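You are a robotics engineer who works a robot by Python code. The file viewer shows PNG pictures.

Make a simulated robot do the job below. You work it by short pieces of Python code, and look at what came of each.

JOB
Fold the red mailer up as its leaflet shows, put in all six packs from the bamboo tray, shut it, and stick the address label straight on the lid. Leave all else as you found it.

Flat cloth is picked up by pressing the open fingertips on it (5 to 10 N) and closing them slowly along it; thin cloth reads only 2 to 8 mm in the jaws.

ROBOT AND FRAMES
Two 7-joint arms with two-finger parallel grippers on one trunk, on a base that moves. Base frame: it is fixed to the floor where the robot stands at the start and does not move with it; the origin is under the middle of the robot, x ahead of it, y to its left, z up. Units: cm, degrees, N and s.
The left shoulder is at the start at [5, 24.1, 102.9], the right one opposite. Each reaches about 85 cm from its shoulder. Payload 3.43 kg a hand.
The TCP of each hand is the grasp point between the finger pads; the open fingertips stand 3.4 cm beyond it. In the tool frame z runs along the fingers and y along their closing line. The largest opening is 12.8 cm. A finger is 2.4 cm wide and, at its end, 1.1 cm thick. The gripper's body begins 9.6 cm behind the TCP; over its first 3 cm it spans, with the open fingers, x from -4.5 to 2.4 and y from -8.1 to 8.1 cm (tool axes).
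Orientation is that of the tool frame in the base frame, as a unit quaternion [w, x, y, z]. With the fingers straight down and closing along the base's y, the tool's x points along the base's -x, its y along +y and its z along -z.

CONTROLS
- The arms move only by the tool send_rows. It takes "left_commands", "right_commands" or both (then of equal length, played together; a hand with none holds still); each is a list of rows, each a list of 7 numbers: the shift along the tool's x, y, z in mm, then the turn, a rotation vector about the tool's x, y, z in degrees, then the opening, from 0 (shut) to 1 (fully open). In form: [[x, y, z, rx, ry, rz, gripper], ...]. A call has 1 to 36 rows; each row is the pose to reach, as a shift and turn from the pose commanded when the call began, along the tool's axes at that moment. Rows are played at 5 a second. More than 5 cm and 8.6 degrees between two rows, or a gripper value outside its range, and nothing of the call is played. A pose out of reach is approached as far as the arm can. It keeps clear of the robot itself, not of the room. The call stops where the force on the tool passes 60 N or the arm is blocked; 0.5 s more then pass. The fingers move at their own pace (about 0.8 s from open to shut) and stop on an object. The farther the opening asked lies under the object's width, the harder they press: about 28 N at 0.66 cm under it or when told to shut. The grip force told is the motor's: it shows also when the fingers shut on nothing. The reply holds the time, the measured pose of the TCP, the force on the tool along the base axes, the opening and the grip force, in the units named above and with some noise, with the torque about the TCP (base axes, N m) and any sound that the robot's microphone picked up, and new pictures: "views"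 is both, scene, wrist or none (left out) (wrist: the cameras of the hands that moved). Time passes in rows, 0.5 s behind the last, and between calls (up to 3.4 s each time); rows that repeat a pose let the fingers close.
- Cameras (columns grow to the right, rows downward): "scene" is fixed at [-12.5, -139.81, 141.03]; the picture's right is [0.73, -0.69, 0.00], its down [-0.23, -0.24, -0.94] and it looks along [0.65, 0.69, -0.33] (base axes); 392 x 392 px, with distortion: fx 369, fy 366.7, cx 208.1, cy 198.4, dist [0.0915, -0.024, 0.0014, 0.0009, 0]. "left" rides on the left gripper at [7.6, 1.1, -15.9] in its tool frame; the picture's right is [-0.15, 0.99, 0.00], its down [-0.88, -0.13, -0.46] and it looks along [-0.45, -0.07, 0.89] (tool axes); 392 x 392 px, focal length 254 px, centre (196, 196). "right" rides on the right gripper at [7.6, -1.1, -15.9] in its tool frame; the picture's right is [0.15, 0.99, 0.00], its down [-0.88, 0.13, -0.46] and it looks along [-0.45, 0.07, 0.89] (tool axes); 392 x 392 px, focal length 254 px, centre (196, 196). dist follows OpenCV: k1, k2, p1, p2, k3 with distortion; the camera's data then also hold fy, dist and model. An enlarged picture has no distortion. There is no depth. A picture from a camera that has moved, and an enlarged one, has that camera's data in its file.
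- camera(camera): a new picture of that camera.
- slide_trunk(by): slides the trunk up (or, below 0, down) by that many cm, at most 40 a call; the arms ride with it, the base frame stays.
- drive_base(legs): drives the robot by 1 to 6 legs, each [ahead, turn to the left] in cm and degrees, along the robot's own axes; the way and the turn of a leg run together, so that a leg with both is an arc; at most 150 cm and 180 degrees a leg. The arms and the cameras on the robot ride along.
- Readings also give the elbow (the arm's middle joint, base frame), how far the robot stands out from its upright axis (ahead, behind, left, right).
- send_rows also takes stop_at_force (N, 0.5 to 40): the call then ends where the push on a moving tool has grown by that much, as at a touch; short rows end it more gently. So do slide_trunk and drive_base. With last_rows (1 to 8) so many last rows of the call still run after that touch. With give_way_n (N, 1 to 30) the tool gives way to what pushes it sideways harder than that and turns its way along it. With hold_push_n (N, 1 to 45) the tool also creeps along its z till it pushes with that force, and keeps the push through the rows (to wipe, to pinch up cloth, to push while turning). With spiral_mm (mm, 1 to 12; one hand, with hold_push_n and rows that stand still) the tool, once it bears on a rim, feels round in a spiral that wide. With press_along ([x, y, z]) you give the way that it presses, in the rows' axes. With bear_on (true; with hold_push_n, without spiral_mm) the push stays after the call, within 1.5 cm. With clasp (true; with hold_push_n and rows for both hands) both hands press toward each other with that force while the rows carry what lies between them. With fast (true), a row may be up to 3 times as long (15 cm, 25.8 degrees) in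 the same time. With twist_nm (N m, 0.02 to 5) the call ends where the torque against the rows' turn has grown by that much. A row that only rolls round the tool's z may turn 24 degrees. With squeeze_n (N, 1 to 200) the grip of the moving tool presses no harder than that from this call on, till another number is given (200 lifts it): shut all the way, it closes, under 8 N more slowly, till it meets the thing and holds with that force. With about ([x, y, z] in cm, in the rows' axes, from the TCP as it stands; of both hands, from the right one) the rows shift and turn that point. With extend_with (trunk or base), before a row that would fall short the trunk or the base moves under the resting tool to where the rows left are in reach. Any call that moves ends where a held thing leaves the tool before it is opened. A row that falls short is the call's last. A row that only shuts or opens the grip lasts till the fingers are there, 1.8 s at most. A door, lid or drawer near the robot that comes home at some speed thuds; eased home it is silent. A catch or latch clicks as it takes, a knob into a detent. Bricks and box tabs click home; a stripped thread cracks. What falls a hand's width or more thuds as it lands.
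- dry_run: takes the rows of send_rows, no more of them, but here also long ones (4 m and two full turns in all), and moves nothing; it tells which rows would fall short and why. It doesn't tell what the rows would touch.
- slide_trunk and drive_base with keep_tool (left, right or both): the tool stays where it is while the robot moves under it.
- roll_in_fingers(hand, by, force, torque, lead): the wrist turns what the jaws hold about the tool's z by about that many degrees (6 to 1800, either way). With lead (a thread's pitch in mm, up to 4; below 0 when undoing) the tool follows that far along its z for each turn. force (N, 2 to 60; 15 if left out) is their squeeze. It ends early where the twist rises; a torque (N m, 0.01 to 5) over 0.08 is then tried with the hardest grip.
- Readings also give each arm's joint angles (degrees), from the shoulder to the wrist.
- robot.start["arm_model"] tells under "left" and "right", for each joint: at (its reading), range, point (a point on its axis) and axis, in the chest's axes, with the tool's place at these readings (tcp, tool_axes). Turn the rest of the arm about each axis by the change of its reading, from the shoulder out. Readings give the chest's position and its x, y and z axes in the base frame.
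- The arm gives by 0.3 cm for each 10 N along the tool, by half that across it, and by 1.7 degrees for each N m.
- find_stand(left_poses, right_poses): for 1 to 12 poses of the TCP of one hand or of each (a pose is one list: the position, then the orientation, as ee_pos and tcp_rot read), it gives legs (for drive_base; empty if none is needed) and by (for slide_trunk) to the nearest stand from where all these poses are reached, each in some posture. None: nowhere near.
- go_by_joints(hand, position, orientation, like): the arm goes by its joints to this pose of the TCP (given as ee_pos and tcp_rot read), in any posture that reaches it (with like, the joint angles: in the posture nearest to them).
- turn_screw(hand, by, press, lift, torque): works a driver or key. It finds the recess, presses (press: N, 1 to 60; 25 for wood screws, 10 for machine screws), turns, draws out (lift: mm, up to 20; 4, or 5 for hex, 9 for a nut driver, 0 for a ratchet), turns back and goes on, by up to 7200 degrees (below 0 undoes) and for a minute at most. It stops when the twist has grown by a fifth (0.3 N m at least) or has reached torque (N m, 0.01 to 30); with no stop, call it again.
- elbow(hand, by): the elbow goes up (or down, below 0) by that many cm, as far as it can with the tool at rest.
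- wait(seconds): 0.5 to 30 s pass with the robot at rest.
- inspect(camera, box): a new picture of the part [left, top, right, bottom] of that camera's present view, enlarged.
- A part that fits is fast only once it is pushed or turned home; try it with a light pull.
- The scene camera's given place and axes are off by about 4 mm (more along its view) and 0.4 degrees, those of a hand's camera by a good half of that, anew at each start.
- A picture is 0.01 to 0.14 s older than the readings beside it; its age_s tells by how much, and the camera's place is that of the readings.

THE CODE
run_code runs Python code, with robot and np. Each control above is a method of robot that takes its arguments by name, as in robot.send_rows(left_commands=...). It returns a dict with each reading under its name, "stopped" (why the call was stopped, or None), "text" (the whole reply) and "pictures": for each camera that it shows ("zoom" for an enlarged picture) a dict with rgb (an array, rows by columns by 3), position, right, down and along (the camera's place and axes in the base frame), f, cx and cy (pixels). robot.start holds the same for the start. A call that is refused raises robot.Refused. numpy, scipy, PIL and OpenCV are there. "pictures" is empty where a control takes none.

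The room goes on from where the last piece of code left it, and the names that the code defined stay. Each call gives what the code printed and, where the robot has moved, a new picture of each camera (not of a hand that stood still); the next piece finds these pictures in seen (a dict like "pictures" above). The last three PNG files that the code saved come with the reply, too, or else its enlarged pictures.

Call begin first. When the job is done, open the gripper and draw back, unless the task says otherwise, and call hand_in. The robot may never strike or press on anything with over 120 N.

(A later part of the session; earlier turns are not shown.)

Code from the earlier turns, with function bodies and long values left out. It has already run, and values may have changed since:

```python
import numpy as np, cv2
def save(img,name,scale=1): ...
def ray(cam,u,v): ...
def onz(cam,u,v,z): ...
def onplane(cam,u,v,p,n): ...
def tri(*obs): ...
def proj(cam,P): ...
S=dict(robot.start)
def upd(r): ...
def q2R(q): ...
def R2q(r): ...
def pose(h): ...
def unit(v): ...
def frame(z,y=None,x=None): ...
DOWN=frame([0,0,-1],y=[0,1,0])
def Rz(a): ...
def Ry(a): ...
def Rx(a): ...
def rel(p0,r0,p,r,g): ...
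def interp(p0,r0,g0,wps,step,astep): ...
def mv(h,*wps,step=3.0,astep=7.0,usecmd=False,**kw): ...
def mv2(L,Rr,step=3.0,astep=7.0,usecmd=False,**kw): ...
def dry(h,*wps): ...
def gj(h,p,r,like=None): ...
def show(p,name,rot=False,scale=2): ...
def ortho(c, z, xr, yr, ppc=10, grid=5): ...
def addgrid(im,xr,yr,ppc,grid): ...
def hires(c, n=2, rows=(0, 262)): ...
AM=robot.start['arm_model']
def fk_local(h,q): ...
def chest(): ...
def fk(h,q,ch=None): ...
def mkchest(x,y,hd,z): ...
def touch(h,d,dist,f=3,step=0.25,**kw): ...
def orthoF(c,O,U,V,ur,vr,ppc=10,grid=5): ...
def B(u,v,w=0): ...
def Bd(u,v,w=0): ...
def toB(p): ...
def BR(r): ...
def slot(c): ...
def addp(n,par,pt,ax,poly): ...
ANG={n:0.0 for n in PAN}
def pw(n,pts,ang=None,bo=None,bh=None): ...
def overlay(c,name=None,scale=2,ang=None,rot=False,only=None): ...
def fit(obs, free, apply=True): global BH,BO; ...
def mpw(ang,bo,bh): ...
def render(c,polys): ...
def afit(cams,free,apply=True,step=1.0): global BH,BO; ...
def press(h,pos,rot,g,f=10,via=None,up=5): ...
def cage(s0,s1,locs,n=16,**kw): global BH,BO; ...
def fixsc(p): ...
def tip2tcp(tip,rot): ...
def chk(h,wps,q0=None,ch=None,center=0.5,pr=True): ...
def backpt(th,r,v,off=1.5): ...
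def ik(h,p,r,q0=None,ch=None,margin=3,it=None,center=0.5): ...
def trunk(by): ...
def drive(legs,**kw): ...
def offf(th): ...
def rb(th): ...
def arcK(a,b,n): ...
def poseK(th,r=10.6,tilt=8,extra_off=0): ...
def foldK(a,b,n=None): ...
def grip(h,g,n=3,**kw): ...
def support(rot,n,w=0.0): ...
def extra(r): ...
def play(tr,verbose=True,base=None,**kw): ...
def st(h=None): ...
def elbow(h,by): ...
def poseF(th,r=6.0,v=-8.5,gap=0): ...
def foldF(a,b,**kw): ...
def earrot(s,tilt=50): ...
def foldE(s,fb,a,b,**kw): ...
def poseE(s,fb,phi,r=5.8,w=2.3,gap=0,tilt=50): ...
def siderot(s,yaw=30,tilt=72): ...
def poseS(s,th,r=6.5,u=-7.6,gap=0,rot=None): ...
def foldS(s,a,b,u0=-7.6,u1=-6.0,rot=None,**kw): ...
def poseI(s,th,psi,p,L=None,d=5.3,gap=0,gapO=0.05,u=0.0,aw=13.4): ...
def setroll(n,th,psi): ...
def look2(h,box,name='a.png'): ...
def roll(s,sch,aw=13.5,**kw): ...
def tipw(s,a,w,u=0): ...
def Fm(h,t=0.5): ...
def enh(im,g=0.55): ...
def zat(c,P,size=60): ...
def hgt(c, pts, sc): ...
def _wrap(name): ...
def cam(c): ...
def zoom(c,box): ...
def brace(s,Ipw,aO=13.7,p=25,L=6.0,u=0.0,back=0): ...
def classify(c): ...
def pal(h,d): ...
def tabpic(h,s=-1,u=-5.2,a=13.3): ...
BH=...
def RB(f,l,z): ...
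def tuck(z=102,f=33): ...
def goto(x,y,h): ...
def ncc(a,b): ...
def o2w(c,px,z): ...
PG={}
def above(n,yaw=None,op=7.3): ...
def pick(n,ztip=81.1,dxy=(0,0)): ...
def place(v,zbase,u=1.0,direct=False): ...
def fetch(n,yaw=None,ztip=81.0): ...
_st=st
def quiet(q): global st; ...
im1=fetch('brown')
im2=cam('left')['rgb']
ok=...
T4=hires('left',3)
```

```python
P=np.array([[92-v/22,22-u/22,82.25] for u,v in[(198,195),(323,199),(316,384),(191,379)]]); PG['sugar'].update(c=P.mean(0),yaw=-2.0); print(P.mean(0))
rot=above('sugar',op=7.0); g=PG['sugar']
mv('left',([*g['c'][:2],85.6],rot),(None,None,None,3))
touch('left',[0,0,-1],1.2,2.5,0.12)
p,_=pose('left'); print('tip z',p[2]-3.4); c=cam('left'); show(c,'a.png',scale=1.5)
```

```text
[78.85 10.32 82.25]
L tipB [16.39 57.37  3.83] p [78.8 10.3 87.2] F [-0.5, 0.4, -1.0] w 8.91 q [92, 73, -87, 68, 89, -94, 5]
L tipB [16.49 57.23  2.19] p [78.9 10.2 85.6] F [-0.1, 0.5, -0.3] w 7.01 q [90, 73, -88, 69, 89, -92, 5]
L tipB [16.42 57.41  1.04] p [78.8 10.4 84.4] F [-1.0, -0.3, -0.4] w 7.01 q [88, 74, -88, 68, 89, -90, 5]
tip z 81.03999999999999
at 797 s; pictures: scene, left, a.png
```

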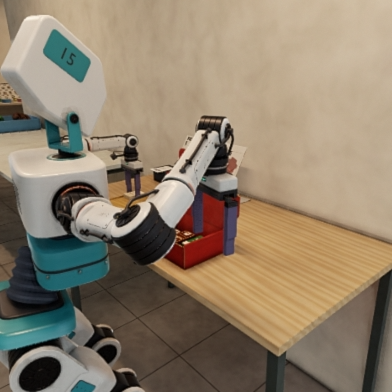

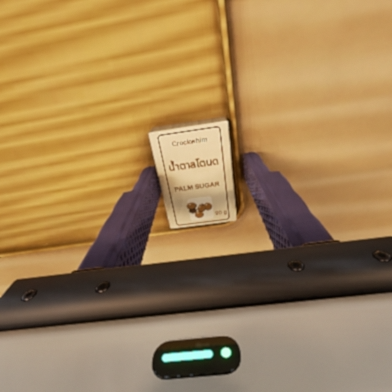

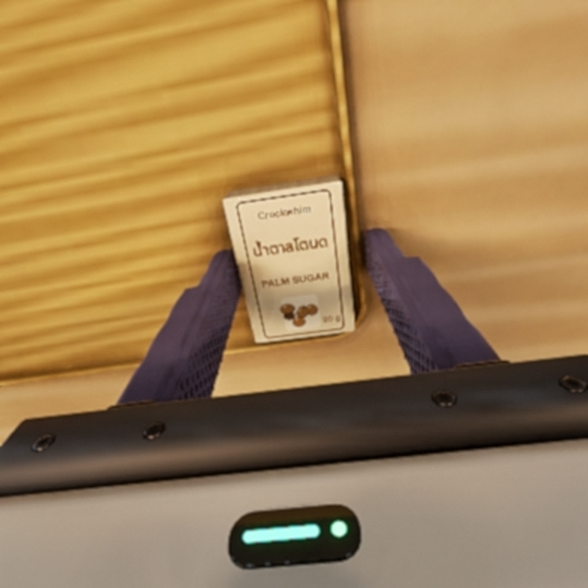

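```python
grip('left',0.0,7,squeeze_n=14)
p,_=pose('left'); r=mv('left',(p+[-0.3,-0.3,1.2],None),step=0.5)
print(Fm('left'),S['left_width'],S['left_finger_force'])
if not r['stopped'] and 5.3<S['left_width']<6:
    r=mv('left',([p[0]-2,p[1]-2,96],None),step=1.5)
    if not r['stopped'] and 5.3<S['left_width']<6: place(7.3,2.2)
mv('left',(B(-3,4,20),None,1.0))
L=hires('left',2); afit([L],['x','y','h'],step=0.4); overlay(L,'a.png',1.2)
```

```text
L tipB [16.41 57.43  1.05] p [78.8 10.4 84.4] F [0.0, -0.3, 0.2] w 6.17 q [88, 73, -88, 68, 89, -90, 5]
L tipB [16.24 57.14  2.21] p [78.6 10.1 85.6] F [0.5, 0.4, -0.2] w 5.79 q [89, 74, -87, 70, 89, -92, 6]
[-0.3 -0.5 -0.6] 5.79 13.2
L tipB [14.33 55.35 12.71] p [76.7  8.3 96.1] F [0.5, 0.5, -1.3] w 5.79 q [99, 74, -80, 74, 87, -109, 10]
L tipB [ 0.91  7.07 12.36] p [ 62.5 -39.7  95.8] F [0.7, 0.3, -1.1] w 5.79 q [104, 23, -85, 103, 105, -97, 92]
L tipB [1.01 7.61 4.12] p [ 62.6 -39.2  87.5] F [0.0, -0.6, -1.0] w 5.79 q [97, 25, -92, 107, 96, -89, 93]
STOPPED stopped in row 7 (left hand): the force on the tool changed by as much as was asked; the commanded pose now li
L tipB [1.   7.34 2.9 ] p [ 62.6 -39.4  86.3] F [-1.0, -0.1, -0.9] w 5.78 q [96, 25, -92, 107, 95, -88, 93]
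set at tip w 2.8999999999999972
L tipB [1.   7.35 2.9 ] p [ 62.6 -39.4  86.3] F [0.6, 0.1, -1.0] w 6.69 q [96, 25, -92, 107, 95, -88, 93]
L tipB [-0.01  7.45 12.74] p [ 61.6 -39.3  96.1] F [-0.5, -0.3, 0.1] w 6.69 q [104, 24, -84, 105, 106, -98, 94]
L tipB [-2.96  3.94 16.38] p [ 58.5 -42.8  99.8] F [0.6, -0.1, 0.6] w 12.77 q [109, 17, -82, 101, 111, -99, 99]
fit 26376 -> 19057.0 BO [ 61.85 -46.22  80.  ] BH -0.46 {}
at 820 s; pictures: scene, left, a.png
```

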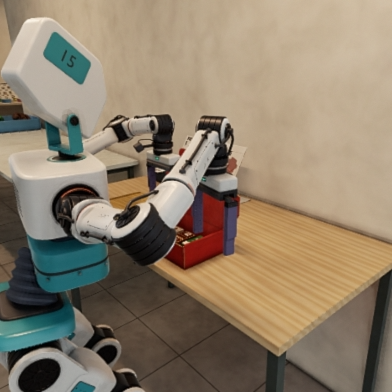

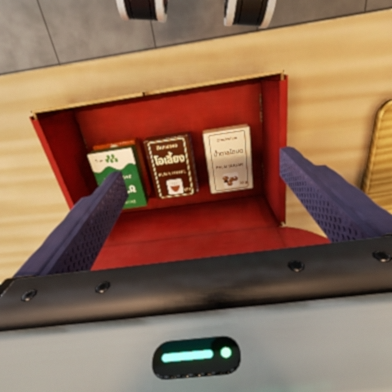

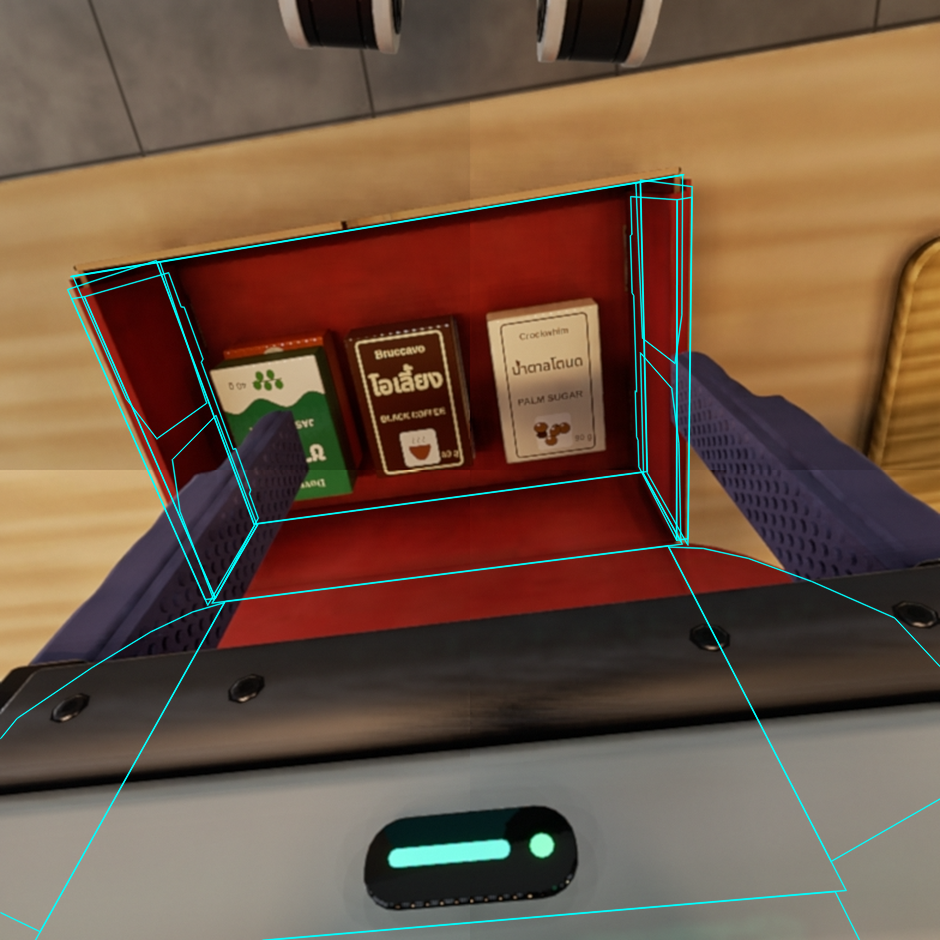

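```python
print(S['right_joint angles'])
mv('left',(B(-8,14,20),BR(DOWN)))
mv2([(RB(33,22,102),Rz(-12)*DOWN)],[(RB(33,-22,102),Rz(-12)*DOWN)])
goto(13,-46.5,-0.5); st()
def frameP(n,ang=None):
    # origin, flat u, flat v, inner normal of a panel in the world
    P=pw(n,[(0,0),(1,0),(0,1)],ang); return P[0],P[1]-P[0],P[2]-P[0],np.cross(P[1]-P[0],P[2]-P[0])
def gripP(n,tip,dirn,sign,**a):
    ang=dict(ANG); ang.update(a); o,U_,V_,N_=frameP(n,ang)
    rot=frame(dirn[0]*U_+dirn[1]*V_,y=sign*N_); return tip2tcp(o+tip[0]*U_+tip[1]*V_,rot),rot
def cs(a): return np.cos(np.radians(a)),np.sin(np.radians(a))
def poseT(T,s=-1,pitch=25,sign=1): return gripP('T',(37.4,s*6.5),(-cs(pitch)[1],-s*cs(pitch)[0]),sign,T=T)
def poseD(phi,s,pitch=30,sign=1): return gripP('d'+('L' if s>0 else 'R'),(26,s*14.2),(-cs(pitch)[1],-s*cs(pitch)[0]),sign,**{'d'+('L' if s>0 else 'R'):phi})
def search(h,W,n=14,seed=0):
    rng=np.random.default_rng(seed); out=[]
    seeds=[S[h+'_joint angles']]+[[rng.uniform(20,130),rng.uniform(20,80),rng.uniform(-110,-10),80,rng.uniform(-140,140),rng.choice([-70,70]),rng.uniform(-140,140)] for _ in range(n)]
    for q in seeds:
        qs=[];ok=True
        for w in W:
            qn,e,a=ik(h,w[0],w[1],q,center=0.3)
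            if e>0.2 or a>1 or (qs and np.abs(qn-q).max()>60): ok=False;break
            q=qn;qs.append(q)
        if ok:
            rg=np.array(AM[h]['range']); m=min(np.minimum(q-rg[:,0],rg[:,1]-q).min() for q in qs)
            if not any(np.abs(qs[0]-o[1][0]).max()<15 for o in out): out.append((m,qs))
    out.sort(key=lambda o:-o[0])
    for m,qs in out[:3]: print('  margin %d'%m,np.round(qs[0]).astype(int),'->',np.round(qs[-1]).astype(int))
    return out
for sign in (1,-1):
    for pitch in (15,35):
        W=[poseT(T,-1,pitch,sign) for T in np.linspace(0,95,6)]; print('T',sign,pitch,'x',W[0][1].as_matrix()[:,0]); search('right',W,8)
    for pitch in (30,45):
        W=[poseD(T,-1,pitch,sign) for T in np.linspace(0,128,8)]; print('D',sign,pitch,'x',W[0][1].as_matrix()[:,0]); search('right',W,8)
```

```text
[168.6, 79.0, -134.3, 115.5, 116.6, -114.8, 36.7]
L tipB [-7.84 14.07 16.89] p [ 54.1 -32.1 100.3] F [-0.2, 0.8, 0.2] w 12.77 q [110, 36, -76, 123, 118, -101, 104]
L tipB [-3.54 23.82 18.63] p [ 58.5 -22.4 102. ] F [-0.2, -0.3, 0.6] w 12.77 q [114, 55, -80, 123, 119, -107, 73]
R tipB [-12.36 -19.24  18.82] p [ 49.4 -65.3 102.2] F [-0.2, -1.0, 0.4] w 12.78 q [144, 53, -115, 122, 126, -92, 62]
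 [13.48, -46.18, 1.6] [13.83, -46.45, 107.81]
L tipB [-16.44  22.22  18.54] p [ 45.6 -23.9 101.9] F [-0.6, 0.5, -0.5] w 12.77 q [114, 55, -80, 123, 119, -107, 73]
R tipB [-14.78 -21.71  18.79] p [ 46.9 -67.8 102.2] F [0.4, -1.0, -0.2] w 12.78 q [144, 54, -115, 122, 126, -92, 62]
T 1 15 x [ 0.   -0.26 -0.97]
  margin 42 [ 107   45 -104   71   -6   65   99] -> [ 70  62 -69 102 -13  35   1]
  margin 42 [ 97  46 -86  71 -20  67 108] -> [ 59  58 -54 102 -27  37  11]
  margin 42 [ 86  44 -67  71 -34  70 116] -> [ 48  53 -38 102 -42  42  23]
T 1 35 x [ 0.   -0.57 -0.82]
  margin 21 [103  38 -80  66 138 -79 -55] -> [ 67  68 -71 123  79   1 -92]
  margin 21 [103  38 -80  66 -42  79 125] -> [ 76  69 -82 123 -90  -4  79]
  margin 21 [ 121   36 -115   66  -15   71  111] -> [ 102   68 -112  123  -87  -14   81]
D 1 30 x [ 0.   -0.5  -0.87]
  margin 3 [ 89  50 -82  69 144 -75 -74] -> [ 112    8 -106  102   62 -112  126]
D 1 45 x [-0.   -0.71 -0.71]
  margin 9 [100  46 -89  70 134 -78 -65] -> [ 113   14 -101   97   72 -105  118]
T -1 15 x [-0.    0.26  0.97]
  margin 33 [ 75  39 -46  71 130 -77 123] -> [ 37  38 -16 102 116 -56  36]
  margin 21 [ 81  42 -58  71 -41  73 -61] -> [  42   47  -27  102  -53   48 -150]
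  margin 14 [ 88  45 -71  71 149 -69 114] -> [ 44  49 -31 102 131 -46  27]
T -1 35 x [-0.    0.57  0.82]
  margin 21 [104  38 -83  66 140 -78 124] -> [ 75  69 -81 123  89   4  79]
  margin 21 [109  39 -91  66 -34  76 -59] -> [  86   69  -93  123  -89   -8 -100]
  margin 21 [ 97  37 -69  66 -50  82 -52] -> [  66   68  -70  123 -102    0  -91]
D -1 30 x [-0.    0.5   0.87]
  margin 3 [ 80  49 -67  69 -46  79 -69] -> [ 112    8 -106  102 -118  112  126]
  margin 3 [ 92  50 -87  69 -33  74 -75] -> [ 112    8 -106  102 -118  112  126]
D -1 45 x [0.   0.71 0.71]
  margin 12 [102  46 -93  70 -44  77 -66] -> [ 116   13 -104   97 -105  103  119]
  margin 6 [ 91  46 -75  70 -55  83 -61] -> [ 110   14  -97   97 -111  108  117]
at 829 s; pictures: scene, right, left
```

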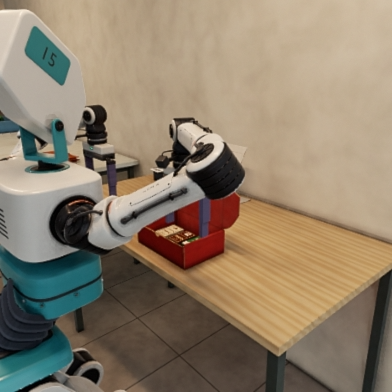

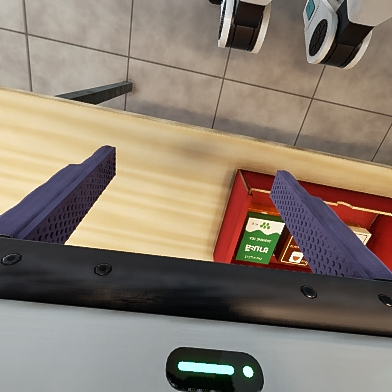

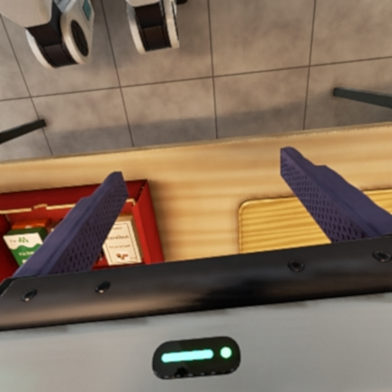

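```python
mv2([([48,-24,106],Rz(-15)*Ry(-15)*DOWN)],[([50,-72,108],Rz(20)*Ry(-18)*DOWN)])
A=hires('right',2);L=hires('left',2); afit([A,L],['x','y','h','K'],step=0.4)
save(np.hstack([overlay(A,None,.75)[:420],overlay(L,None,.75)[:420]]),'a.png')
p0,r0=poseT(0,-1,30); pre=(p0-r0.apply([0,0,9]),r0)
mid=([58,-72,112],Rz(55)*Ry(-40)*DOWN)
for pt in (25,30,40,50):
    p0,r0=poseT(0,-1,pt); pre=(p0-r0.apply([0,0,9]),r0); print(pt)
    dry('right',mid,pre,*[poseT(T,-1,pt) for T in np.linspace(0,92,6)])
```

```text
L tipB [-13.15  21.92  22.71] p [ 48. -24. 106.] F [0.6, -0.8, 0.3] w 12.77 q [116, 58, -73, 125, 113, -104, 56]
R tipB [-10.77 -25.42  24.69] p [ 49.9 -71.9 107.9] F [0.1, 0.3, 0.2] w 12.78 q [148, 67, -107, 122, 118, -95, 38]
fit 15574 -> 13609.0 BO [ 61.53 -46.58  80.  ] BH -0.51 {'K': np.float64(89.9)}
25
every row is in reach
30
every row is in reach
40
every row is in reach
50
every row is in reach
at 831 s; pictures: scene, right, left, a.png
```

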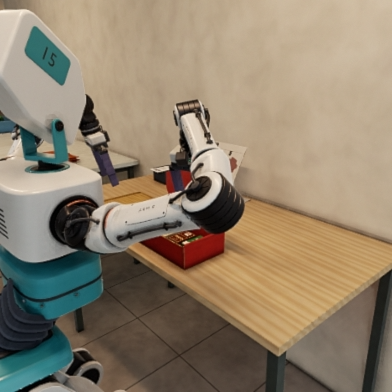

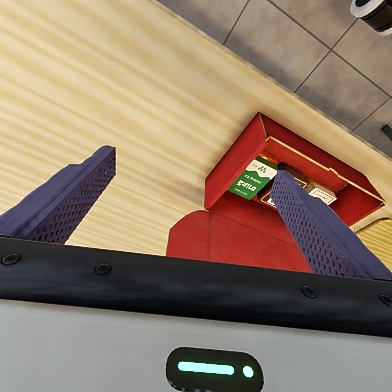

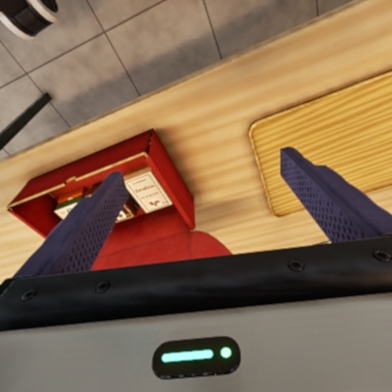

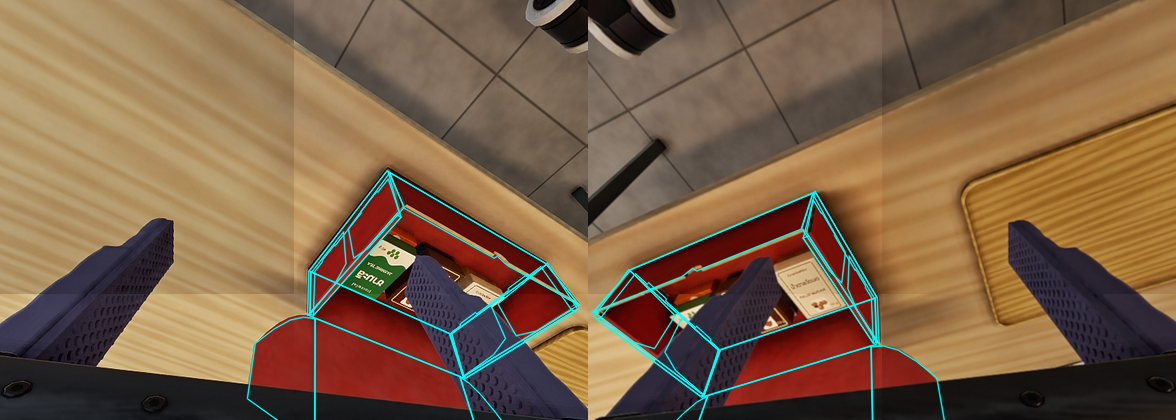

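```python
p0,r0=poseT(0,-1,30); pre=(p0-r0.apply([0,0,9]),r0)
r=mv('right',(*mid,0.45),pre,step=2.5)
c=cam('right'); overlay(c,'a.png',1.6,only=['lid','T','dR'])
```

```text
R tipB [  8.63 -14.35  33.51] p [ 70.  -64.  115.2] F [-0.2, -0.1, 0.0] w 5.74 q [110, 43, -89, 56, 151, -88, -65]
at 834 s; pictures: scene, right, a.png
```

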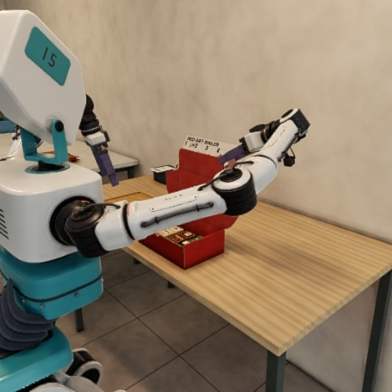

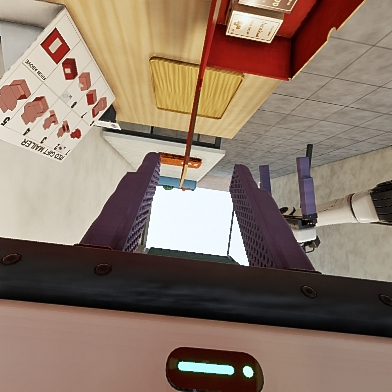

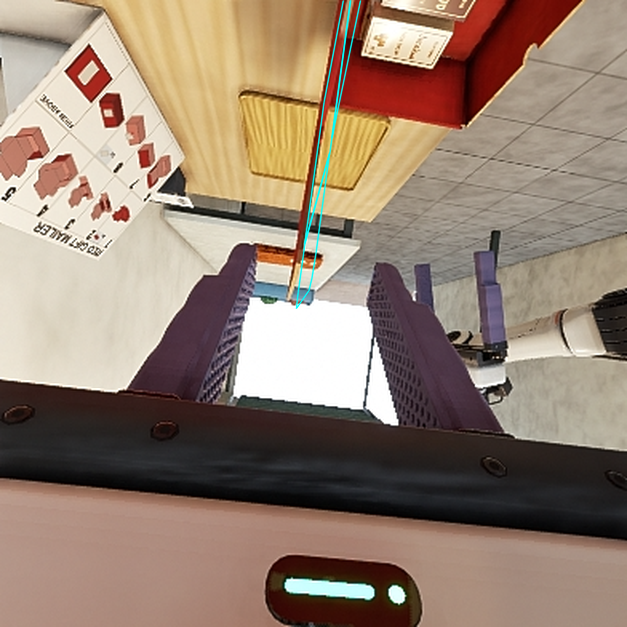

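```python
ANG['K']=89.3; ANG['lid']=-0.8
def holdwall(s,u=-4.5,tilt=25,w=4.5):
    h='left' if s>0 else 'right'; rot=BR(Ry(-tilt)*DOWN); p=tip2tcp(B(u,s*13.1,w),rot)
    mv(h,(p-rot.apply([0,0,9]),rot,0.3),(None,None,None,2)); mv(h,(p,rot),step=1.5,stop_at_force=4); grip(h,0.0,7,squeeze_n=15)
def unhold(h):
    grip(h,0.3,3); p,r=pose(h); mv(h,(p-r.apply([0,0,9]),None),step=2)
holdwall(1)
mv('right',poseT(0,-1,30),step=1.5,stop_at_force=4)
grip('right',0.0,8,squeeze_n=22)
r=mv('right',*[poseT(T,-1,30) for T in np.linspace(0,92,20)[1:]],step=1.0,astep=5,stop_at_force=15); print(Fm('right'),S['right_wrist_torque'])
ANG['T']=92; z=zoom('scene',[130,130,280,280]); c=cam('left'); save(np.hstack([overlay(z,None,1.5),overlay(cam('right'),None,1.5)]),'a.png')
```

```text
L tipB [-8.45 13.24 12.62] p [ 51.8 -33.3  95.7] F [-0.2, 0.2, -0.6] w 8.79 q [108, 40, -86, 133, 85, -93, 91]
L tipB [-4.46 12.93  4.51] p [ 55.8 -33.6  87.6] F [0.4, -0.6, -0.5] w 3.87 q [97, 39, -95, 129, 68, -85, 90]
L tipB [-4.39 12.89  4.47] p [ 55.8 -33.6  87.6] F [0.3, -0.2, -0.2] w 0.93 q [97, 39, -95, 129, 68, -85, 89]
R tipB [ 9.23 -6.27 28.82] p [ 70.7 -55.9 110.5] F [0.0, -0.7, 0.3] w 5.74 q [100, 39, -79, 64, 142, -78, -58]
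R tipB [ 9.37 -6.35 28.78] p [ 70.9 -56.  110.5] F [0.1, -0.1, -0.1] w 0.2 q [100, 39, -79, 64, 141, -78, -58]
R tipB [ 6.05 -6.42 25.64] p [ 65.8 -56.  105.6] F [-3.0, 4.1, -0.1] w 0.21 q [56, 65, -55, 118, 128, -14, -137]
[-1.5  5.2  0.1] [-0.1, 0.42, -0.11]
at 856 s; pictures: scene, right, left, a.png
```

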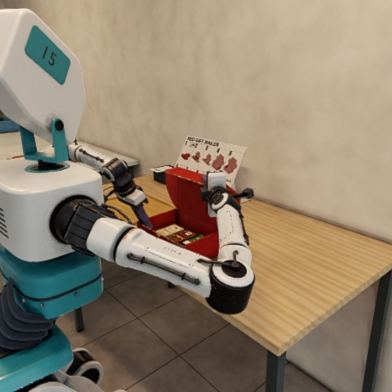

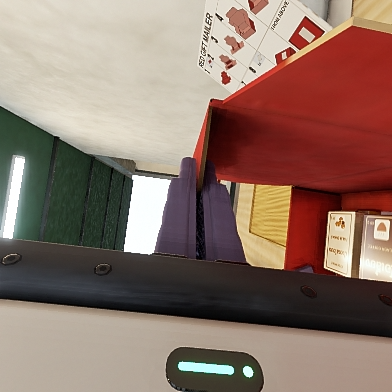

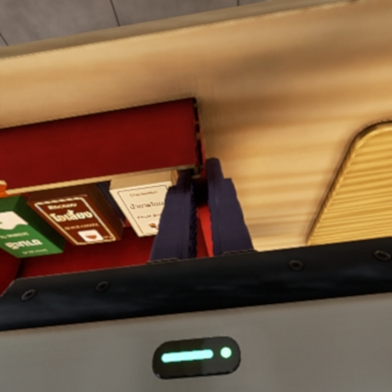

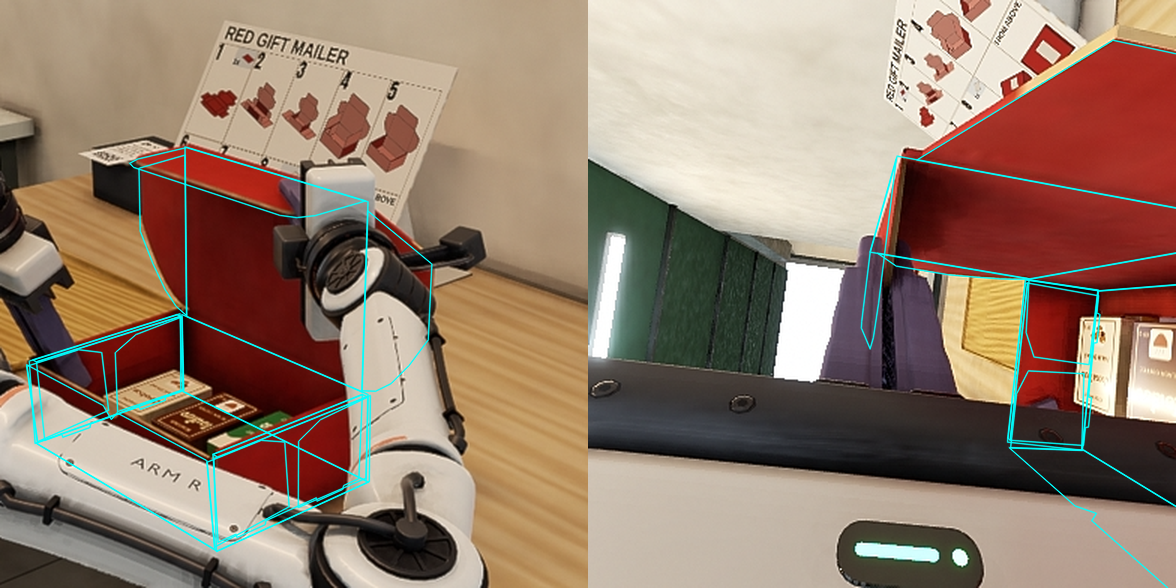

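```python
r=mv('right',*[poseT(T,-1,30) for T in np.linspace(92,54,9)[1:]],step=1.0,astep=5); print(Fm('right'),S['right_wrist_torque'])
grip('right',0.3,3); p,r=pose('right'); mv('right',(p-r.apply([0,0,10]),None),step=2)
ANG['T']=54
p0,r0=poseD(0,-1,45); pre=(p0-r0.apply([0,0,9.5]),r0)
mid=(B(6,-26,32),poseT(20,-1,35)[1],0.4)
dry('right',mid,pre,*[poseD(T,-1,45) for T in np.linspace(0,128,8)])
mv('right',mid,pre,step=2.5)
z=zoom('scene',[130,130,280,280]); c=cam('right'); save(np.hstack([overlay(z,None,1.5),overlay(c,None,1.5,only=['lid','T','dR'])]),'a.png')
```

```text
R tipB [ 6.99 -6.53 27.84] p [ 67.  -56.1 108.9] F [-0.5, 1.7, -0.7] w 0.2 q [91, 62, -76, 108, 123, -36, -85]
[ 0.1  2.4 -0.1] [0.06, 0.21, -0.05]
R tipB [ 6.97 -6.84 27.96] p [ 67.  -56.4 109. ] F [-0.1, 0.0, 0.2] w 3.84 q [90, 63, -76, 108, 123, -35, -86]
R tipB [  3.03 -15.25  31.01] p [ 63.  -64.8 112. ] F [0.2, 0.2, -0.3] w 3.84 q [88, 77, -67, 109, 136, -47, -96]
every row is in reach
R tipB [  9.17 -20.78  24.07] p [ 70.6 -69.8 106.5] F [0.3, -0.3, -0.3] w 5.12 q [102, 45, -80, 55, 130, -97, -67]
at 863 s; pictures: scene, right, a.png
```

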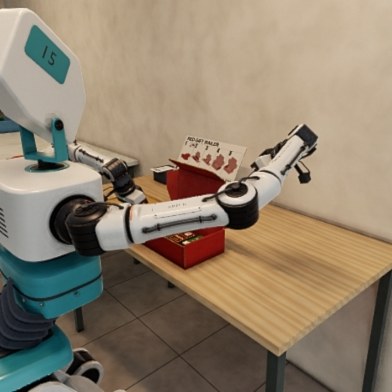

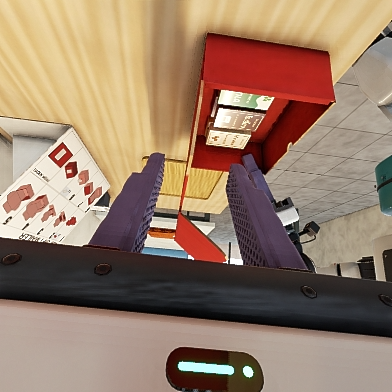

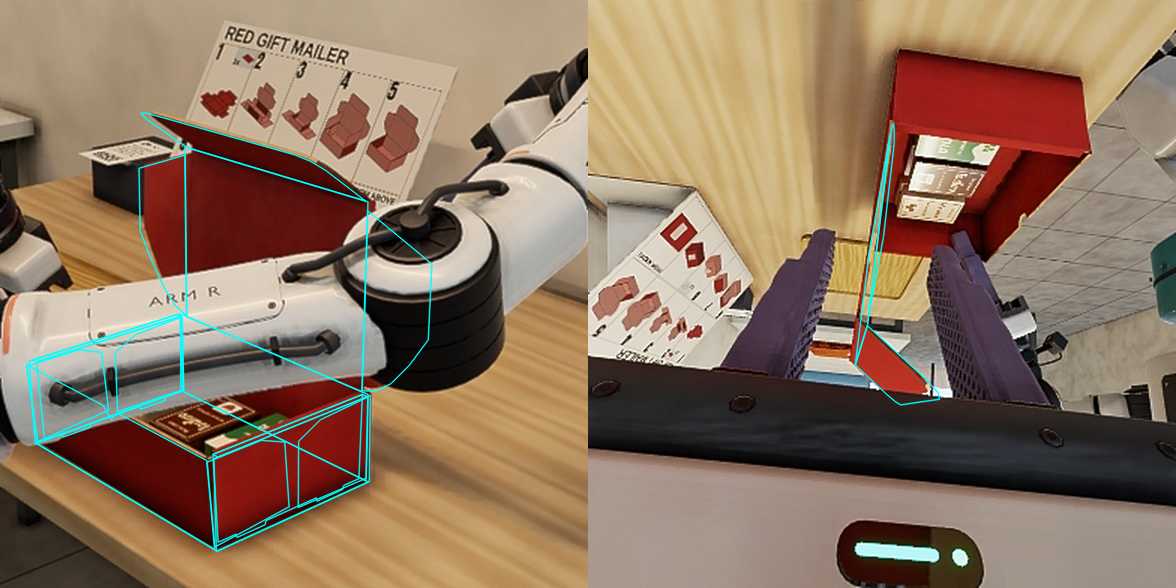

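```python
ANG['T']=53
unhold('left'); mv('left',([48,-12,104],Ry(-15)*DOWN,1.0))
def poseD(phi,s,pitch=33,sign=None): 
    return gripP('d'+('L' if s>0 else 'R'),(24.0,s*14.3),(-cs(pitch)[1],-s*cs(pitch)[0]),-s,**{'d'+('L' if s>0 else 'R'):phi})
p0,r0=poseD(0,-1); pre=(p0-r0.apply([0,0,9]),r0)
d=dry('right',pre,*[poseD(T,-1) for T in np.linspace(0,128,10)])
if 'every row' in d['text']:
    mv('right',pre,step=2); r=mv('right',poseD(0,-1),step=1.5,stop_at_force=4)
    grip('right',0.0,8,squeeze_n=20)
    r=mv('right',*[poseD(T,-1) for T in np.linspace(0,90,16)[1:]],step=1.0,astep=6.5,stop_at_force=15); print(Fm('right'),S['right_wrist_torque'])
    ANG['dR']=90; z=zoom('scene',[130,130,280,280]); save(np.hstack([overlay(z,None,1.5),overlay(cam('right'),None,1.5)]),'a.png')
```

```text
L tipB [-4.51 12.8   4.42] p [ 55.7 -33.7  87.5] F [-0.8, -0.3, -0.2] w 3.82 q [98, 39, -96, 129, 69, -84, 90]
L tipB [-8.19 12.82 12.7 ] p [ 52.  -33.7  95.8] F [-1.2, -0.2, -0.6] w 3.82 q [108, 39, -87, 133, 85, -92, 92]
L tipB [-12.95  34.52  20.78] p [ 48.  -11.9 104.1] F [0.4, 0.1, -0.1] w 12.8 q [118, 78, -80, 124, 106, -107, 48]
every row is in reach
R tipB [  9.11 -21.98  20.51] p [ 70.5 -71.5 102.4] F [0.6, 0.5, 0.9] w 5.12 q [90, 50, -74, 56, 138, -92, -74]
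R tipB [  9.01 -14.43  15.23] p [ 70.4 -63.9  97.1] F [-0.1, -0.3, -0.1] w 5.12 q [83, 48, -74, 67, 136, -78, -71]
R tipB [  9.05 -14.44  15.24] p [ 70.5 -64.   97.1] F [0.1, -0.8, -0.7] w 0.25 q [83, 48, -74, 67, 136, -78, -72]
R tipB [  6.96 -12.28  15.55] p [ 65.6 -58.9  97.5] F [-0.4, -2.5, -2.1] w 0.25 q [91, 42, -86, 130, 38, -92, 88]
[-0.2 -0.2 -1.6] [0.04, 0.06, 0.05]
at 882 s; pictures: scene, right, left, a.png
```

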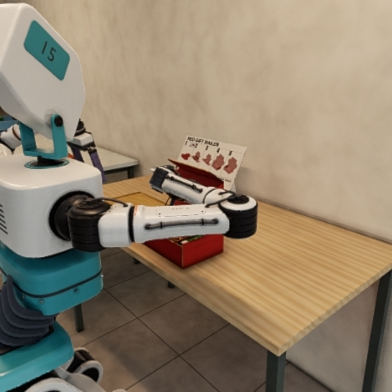

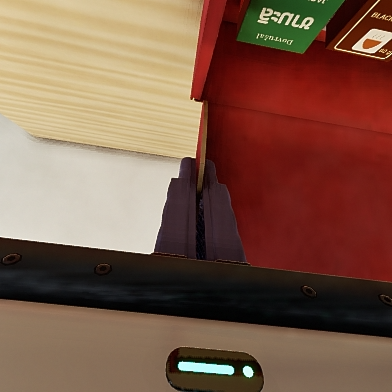

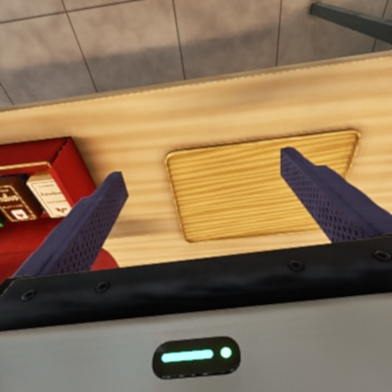

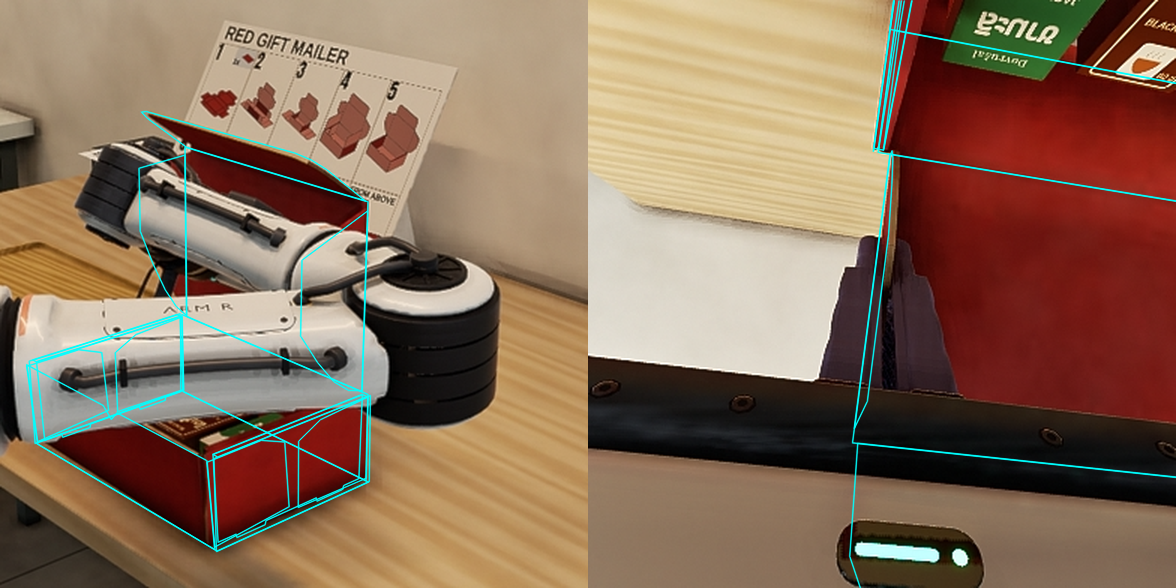

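```python
r=mv('right',*[poseD(T,-1) for T in np.linspace(90,128,9)[1:]],step=1.0,astep=5,stop_at_force=15); print(Fm('right'),S['right_wrist_torque'])
pr,rr=pose('right'); y=Rz(-BH).apply(rr.as_matrix()[:,2]); print('reached',90+np.degrees(np.arctan2(-y[1],y[0])))
c1=cam('right')
r=mv('right',*[poseD(T,-1) for T in np.linspace(125,90,7)[1:]],step=1.2,astep=6.5)
grip('right',0.45,4); c2=cam('right')
save(np.hstack([overlay(c1,None,1.5,only=['lid','base','K'])[:400],overlay(c2,None,1.5)[:400]]),'a.png')
```

```text
R tipB [  7.47 -11.47  15.44] p [ 66.7 -56.3  97.4] F [-0.5, 0.4, -2.8] w 0.24 q [104, 10, -101, 101, 58, -114, 122]
[-0.6 -0.5 -3.2] [-0.09, 0.18, 0.13]
reached 128.76434173574643
R tipB [  7.02 -12.02  15.73] p [ 65.6 -58.6  97.7] F [0.0, 0.1, -2.7] w 0.27 q [114, 38, -110, 130, 45, -81, 102]
R tipB [  6.96 -12.21  15.72] p [ 65.6 -58.8  97.6] F [-0.2, 0.6, 0.3] w 5.75 q [114, 38, -110, 130, 45, -81, 102]
at 889 s; pictures: scene, right, a.png
```

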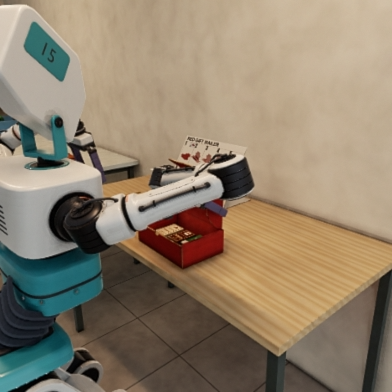

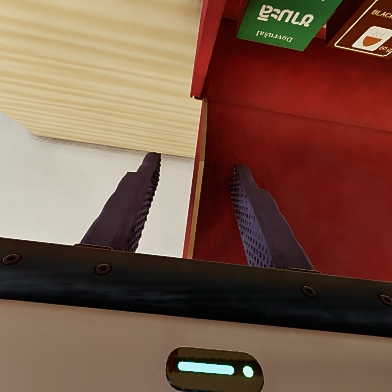

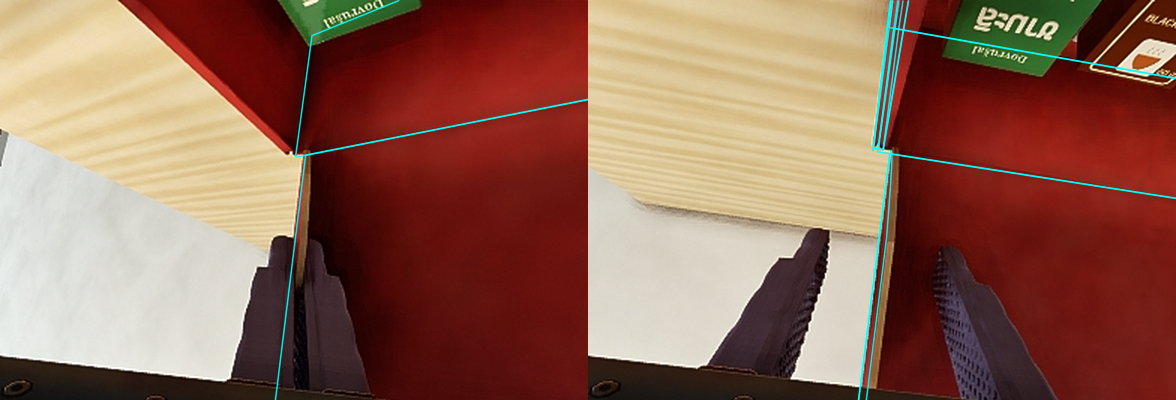

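```python
ANG['dR']=91
p,r=pose('right')
r1=mv('right',(p-r.apply([0,0,8])+[0,0,1],r*Ry(0)),step=1.5)
p,r=pose('right')
r1=mv('right',(p+[-1,-10,1],Rz(15)*Ry(-35)*DOWN),([52,-78,104],Rz(20)*Ry(-20)*DOWN,1.0),step=2.5)
p0,r0=poseD(0,1); pre=(p0-r0.apply([0,0,9]),r0)
mid=([60,-14,104],Rz(-50)*Ry(-40)*DOWN,0.4)
d=dry('left',mid,pre,*[poseD(T,1) for T in np.linspace(0,128,10)])
if 'every row' in d['text']:
    mv('left',mid,pre,step=2.5); overlay(cam('left'),'a.png',1.5,only=['lid','T','dL'])
```

```text
R tipB [  0.32 -12.1   21.16] p [ 58.9 -58.6 103.1] F [-0.1, -0.7, 0.2] w 5.75 q [123, 39, -102, 140, 59, -89, 105]
R tipB [ -7.95 -30.98  21.01] p [ 52.2 -77.9 104.2] F [-0.5, 1.5, 0.5] w 12.78 q [128, 80, -94, 124, 106, -97, 28]
every row is in reach
L tipB [ 9.15 21.78 20.16] p [ 71. -22. 102.] F [-1.2, -0.3, 0.7] w 5.34 q [89, 41, -73, 47, 135, -95, -77]
at 897 s; pictures: scene, right, left, a.png
```

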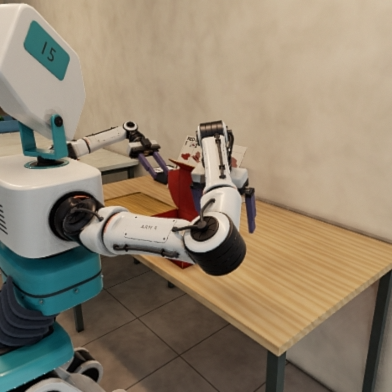

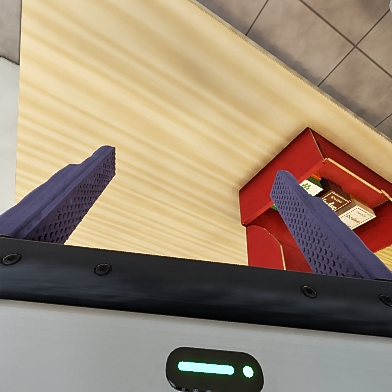

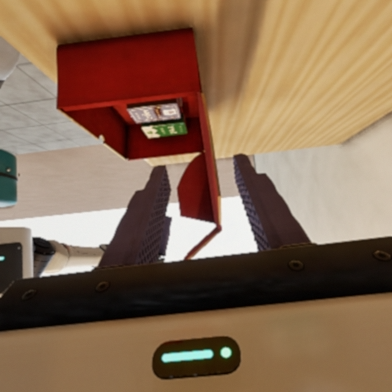

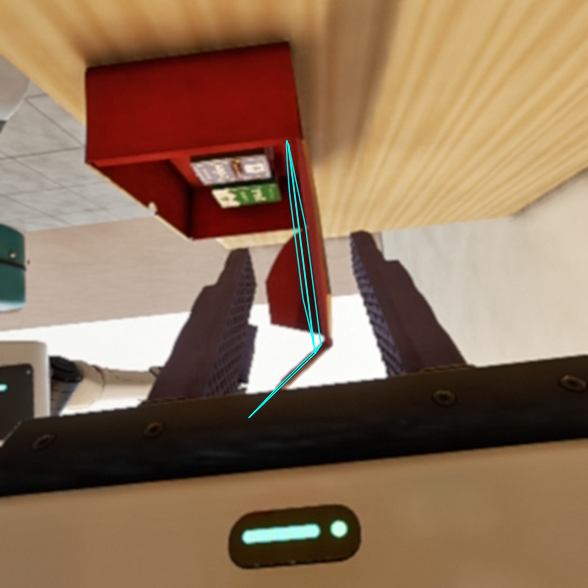

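```python
A=hires('right',2);L=hires('left',2); afit([A,L],['x','y','h'],step=0.6)
save(np.hstack([overlay(A,None,.75)[:420],overlay(L,None,.75)[:420]]),'a.png')
```

```text
fit 17580 -> 9701.0 BO [ 62.12 -46.26  80.  ] BH -3.13 {}
at 897 s; pictures: a.png
```

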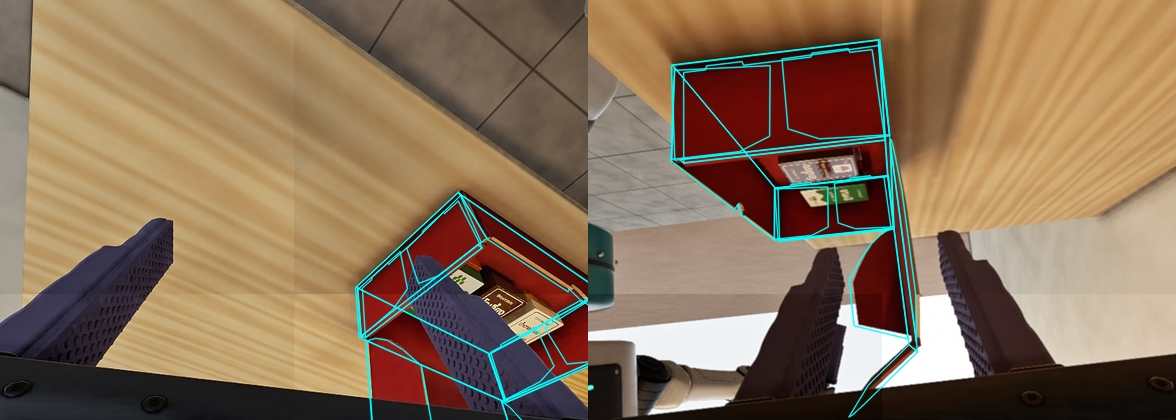

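```python
p0,r0=poseD(0,1); pre=(p0-r0.apply([0,0,9]),r0)
d=dry('left',pre,*[poseD(T,1) for T in np.linspace(0,130,10)])
mv('left',pre); r=mv('left',poseD(0,1),step=1.5,stop_at_force=4)
grip('left',0.0,8,squeeze_n=20)
r=mv('left',*[poseD(T,1) for T in np.linspace(0,130,24)[1:]],step=1.0,astep=6.5,stop_at_force=15); print(Fm('left'),S['left_wrist_torque'])
pr,rr=pose('left'); y=Rz(-BH).apply(rr.as_matrix()[:,2]); print('reached',90+np.degrees(np.arctan2(y[1],y[0])))
r=mv('left',*[poseD(T,1) for T in np.linspace(125,91,7)[1:]],step=1.2,astep=6.5)
grip('left',0.45,4); ANG['dL']=90
p,r=pose('left'); mv('left',(p-r.apply([0,0,8])+[0,0,1],None),step=1.5)
p,r=pose('left'); mv('left',(p+[-2,6,0],Rz(-12)*Ry(-35)*DOWN,1.0),step=2.5)
A=hires('right',2);L=hires('left',2); afit([A,L],['x','y','h'],step=0.6)
save(np.hstack([overlay(A,None,.75)[:420],overlay(L,None,.75)[:420]]),'a.png')
```

```text
every row is in reach
L tipB [ 9.09 21.82 20.38] p [ 72.6 -22.1 102.2] F [-0.5, -0.4, 0.4] w 5.17 q [91, 33, -73, 32, 134, -102, -84]
L tipB [ 8.88 14.36 15.66] p [ 72.  -29.6  97.5] F [0.0, 0.6, 0.2] w 5.17 q [83, 34, -71, 50, 132, -88, -77]
L tipB [ 9.12 14.26 15.75] p [ 72.2 -29.7  97.6] F [0.1, -0.8, 3.3] w 0.24 q [83, 35, -71, 50, 132, -88, -77]
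L tipB [ 7.3  11.09 15.75] p [ 67.8 -37.3  97.6] F [-1.4, 2.0, 10.7] w 0.25 q [98, 7, -96, 97, 48, -114, 114]
[-2.1  2.3  9.6] [-0.06, -0.18, 0.0]
reached 130.04560903902416
L tipB [ 6.87 12.28 15.76] p [ 66.8 -34.3  97.6] F [-2.0, 2.4, 9.9] w 0.22 q [106, 37, -103, 125, 41, -78, 94]
L tipB [ 6.89 12.26 15.76] p [ 66.8 -34.3  97.6] F [0.1, -0.1, 0.4] w 5.74 q [106, 37, -103, 125, 41, -78, 94]
L tipB [ 0.5  12.18 20.62] p [ 60.5 -34.  102.6] F [0.5, -0.2, -0.5] w 5.74 q [114, 39, -96, 136, 54, -87, 96]
L tipB [-2.67 17.85 19.97] p [ 58.5 -27.9 102.8] F [-0.6, 0.2, 0.6] w 12.77 q [116, 55, -90, 128, 84, -80, 61]
fit 32239 -> 28566.0 BO [ 62.35 -45.81  80.  ] BH -2.10 {}
at 918 s; pictures: scene, left, a.png
```

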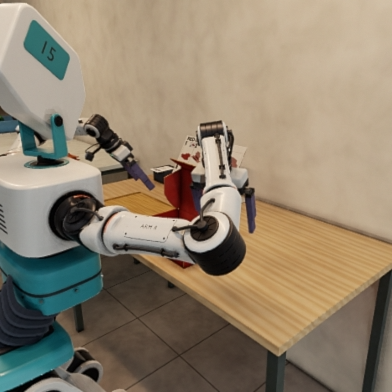

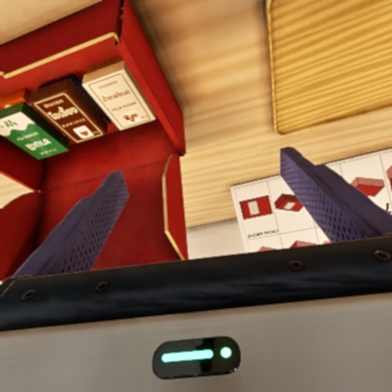

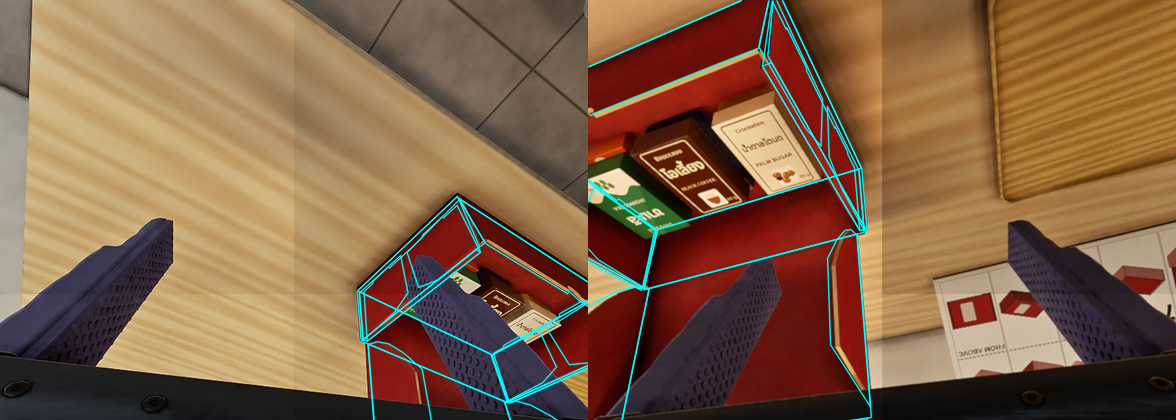

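```python
ANG.update(K=89.5,lid=-1.0,dR=89,dL=90,T=53)
HING=np.array([8.77,8.55])
def vform(lam,T,p=None,L=5.2,d2=4.5,v=-3.0,gap=0,pmax=62,du=0):
    rad=np.radians; dl=np.array([-np.sin(rad(lam)),np.cos(rad(lam))]); a=lam+T
    dt=np.array([-np.sin(rad(a)),np.cos(rad(a))]); nt=np.array([np.cos(rad(a)),np.sin(rad(a))]); nl=np.array([np.cos(rad(lam)),np.sin(rad(lam))])
    C=HING+17.3*dl
    if p is None:
        s_=(d2*np.sin(rad(T))+0.15-0.15*np.cos(rad(T)))/L; p=min(pmax,180-lam-np.degrees(np.arcsin(min(1,s_))))
    Op=C+d2*dt+nt*(0.15+gap+1.0*max(0,np.sin(rad(p+a))))
    e=np.array([-np.sin(rad(p)),-np.cos(rad(p))]); f=np.array([np.cos(rad(p)),-np.sin(rad(p))])
    c=Op-e*L/2-3.4*f
    return B(c[0]+du,v,c[1]),BR(Ry(-(90-p))*Rz(90)*DOWN),L/12.8
def Tof(lam): return float(np.interp(lam,[0,15,35,55],[53,60,63,66]))
W=[vform(0,53,gap=4),vform(0,53,gap=1)]+[vform(l,Tof(l)) for l in (10,25,40,55)]+[vform(58,85),vform(60,103),vform(70,100)]
mid=([52,-66,116],Rz(55)*Ry(-25)*DOWN,0.4)
chk('right',[mid]+W,center=0.1)
d=dry('right',mid,*W)
if 'every row' in d['text']:
    mv('left',([56,-18,98],Rz(-50)*Ry(-35)*DOWN))
    mv('right',mid,(W[0][0]+[0,-2,2],*W[0][1:]),W[0],W[1],step=2.5)
    z=zoom('scene',[130,130,280,280]); save(np.hstack([overlay(z,None,1.5),overlay(cam('right'),None,1.5,only=['lid','T','dL','dR'])]),'a.png')
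```

```text
[ 52 -66 116] [131  59 -83 108 124 -97   6] OK elb [ 33. -96. 121.]
[ 71.2 -49.1 116.8] [128   8 -96  62 100 -92 -33] OK elb [ 44. -72. 128.]
[ 69.4 -49.1 114.4] [128  12 -97  72 100 -90 -27] OK elb [ 44. -74. 128.]
[ 64.9 -48.9 112.4] [129  16 -96  86 100 -89 -17] OK elb [ 43. -76. 128.]
[ 60.  -48.7 109.4] [130  18 -96  99 101 -88  -7] OK elb [ 43. -78. 128.]
[ 56.1 -48.6 105.3] [130  19 -96 111  99 -86   3] OK elb [ 43. -78. 128.]
[ 53.6 -48.5 100.5] [127  18 -99 119  95 -82  13] OK elb [ 44. -78. 127.]
[ 54.  -48.5  98.5] [ 126   17 -101  122   90  -81   17] OK elb [ 44. -77. 126.]
[ 55.  -48.5  97.2] [ 124   17 -103  122   86  -80   18] OK elb [ 45. -77. 126.]
[ 53.5 -48.5  94.3] [ 123   11 -108  131   72  -84   36] OK elb [ 46. -73. 125.]
every row is in reach
L tipB [-6.17 25.81 15.2 ] p [ 55.9 -18.3  98. ] F [1.1, -0.3, 0.3] w 12.77 q [105, 83, -90, 121, 107, -67, -13]
R tipB [ 8.69 -2.88 31.35] p [ 69.3 -49.  114.4] F [-0.4, -0.7, 0.2] w 5.2 q [126, 12, -94, 72, 98, -91, -26]
at 924 s; pictures: scene, right, left, a.png
```

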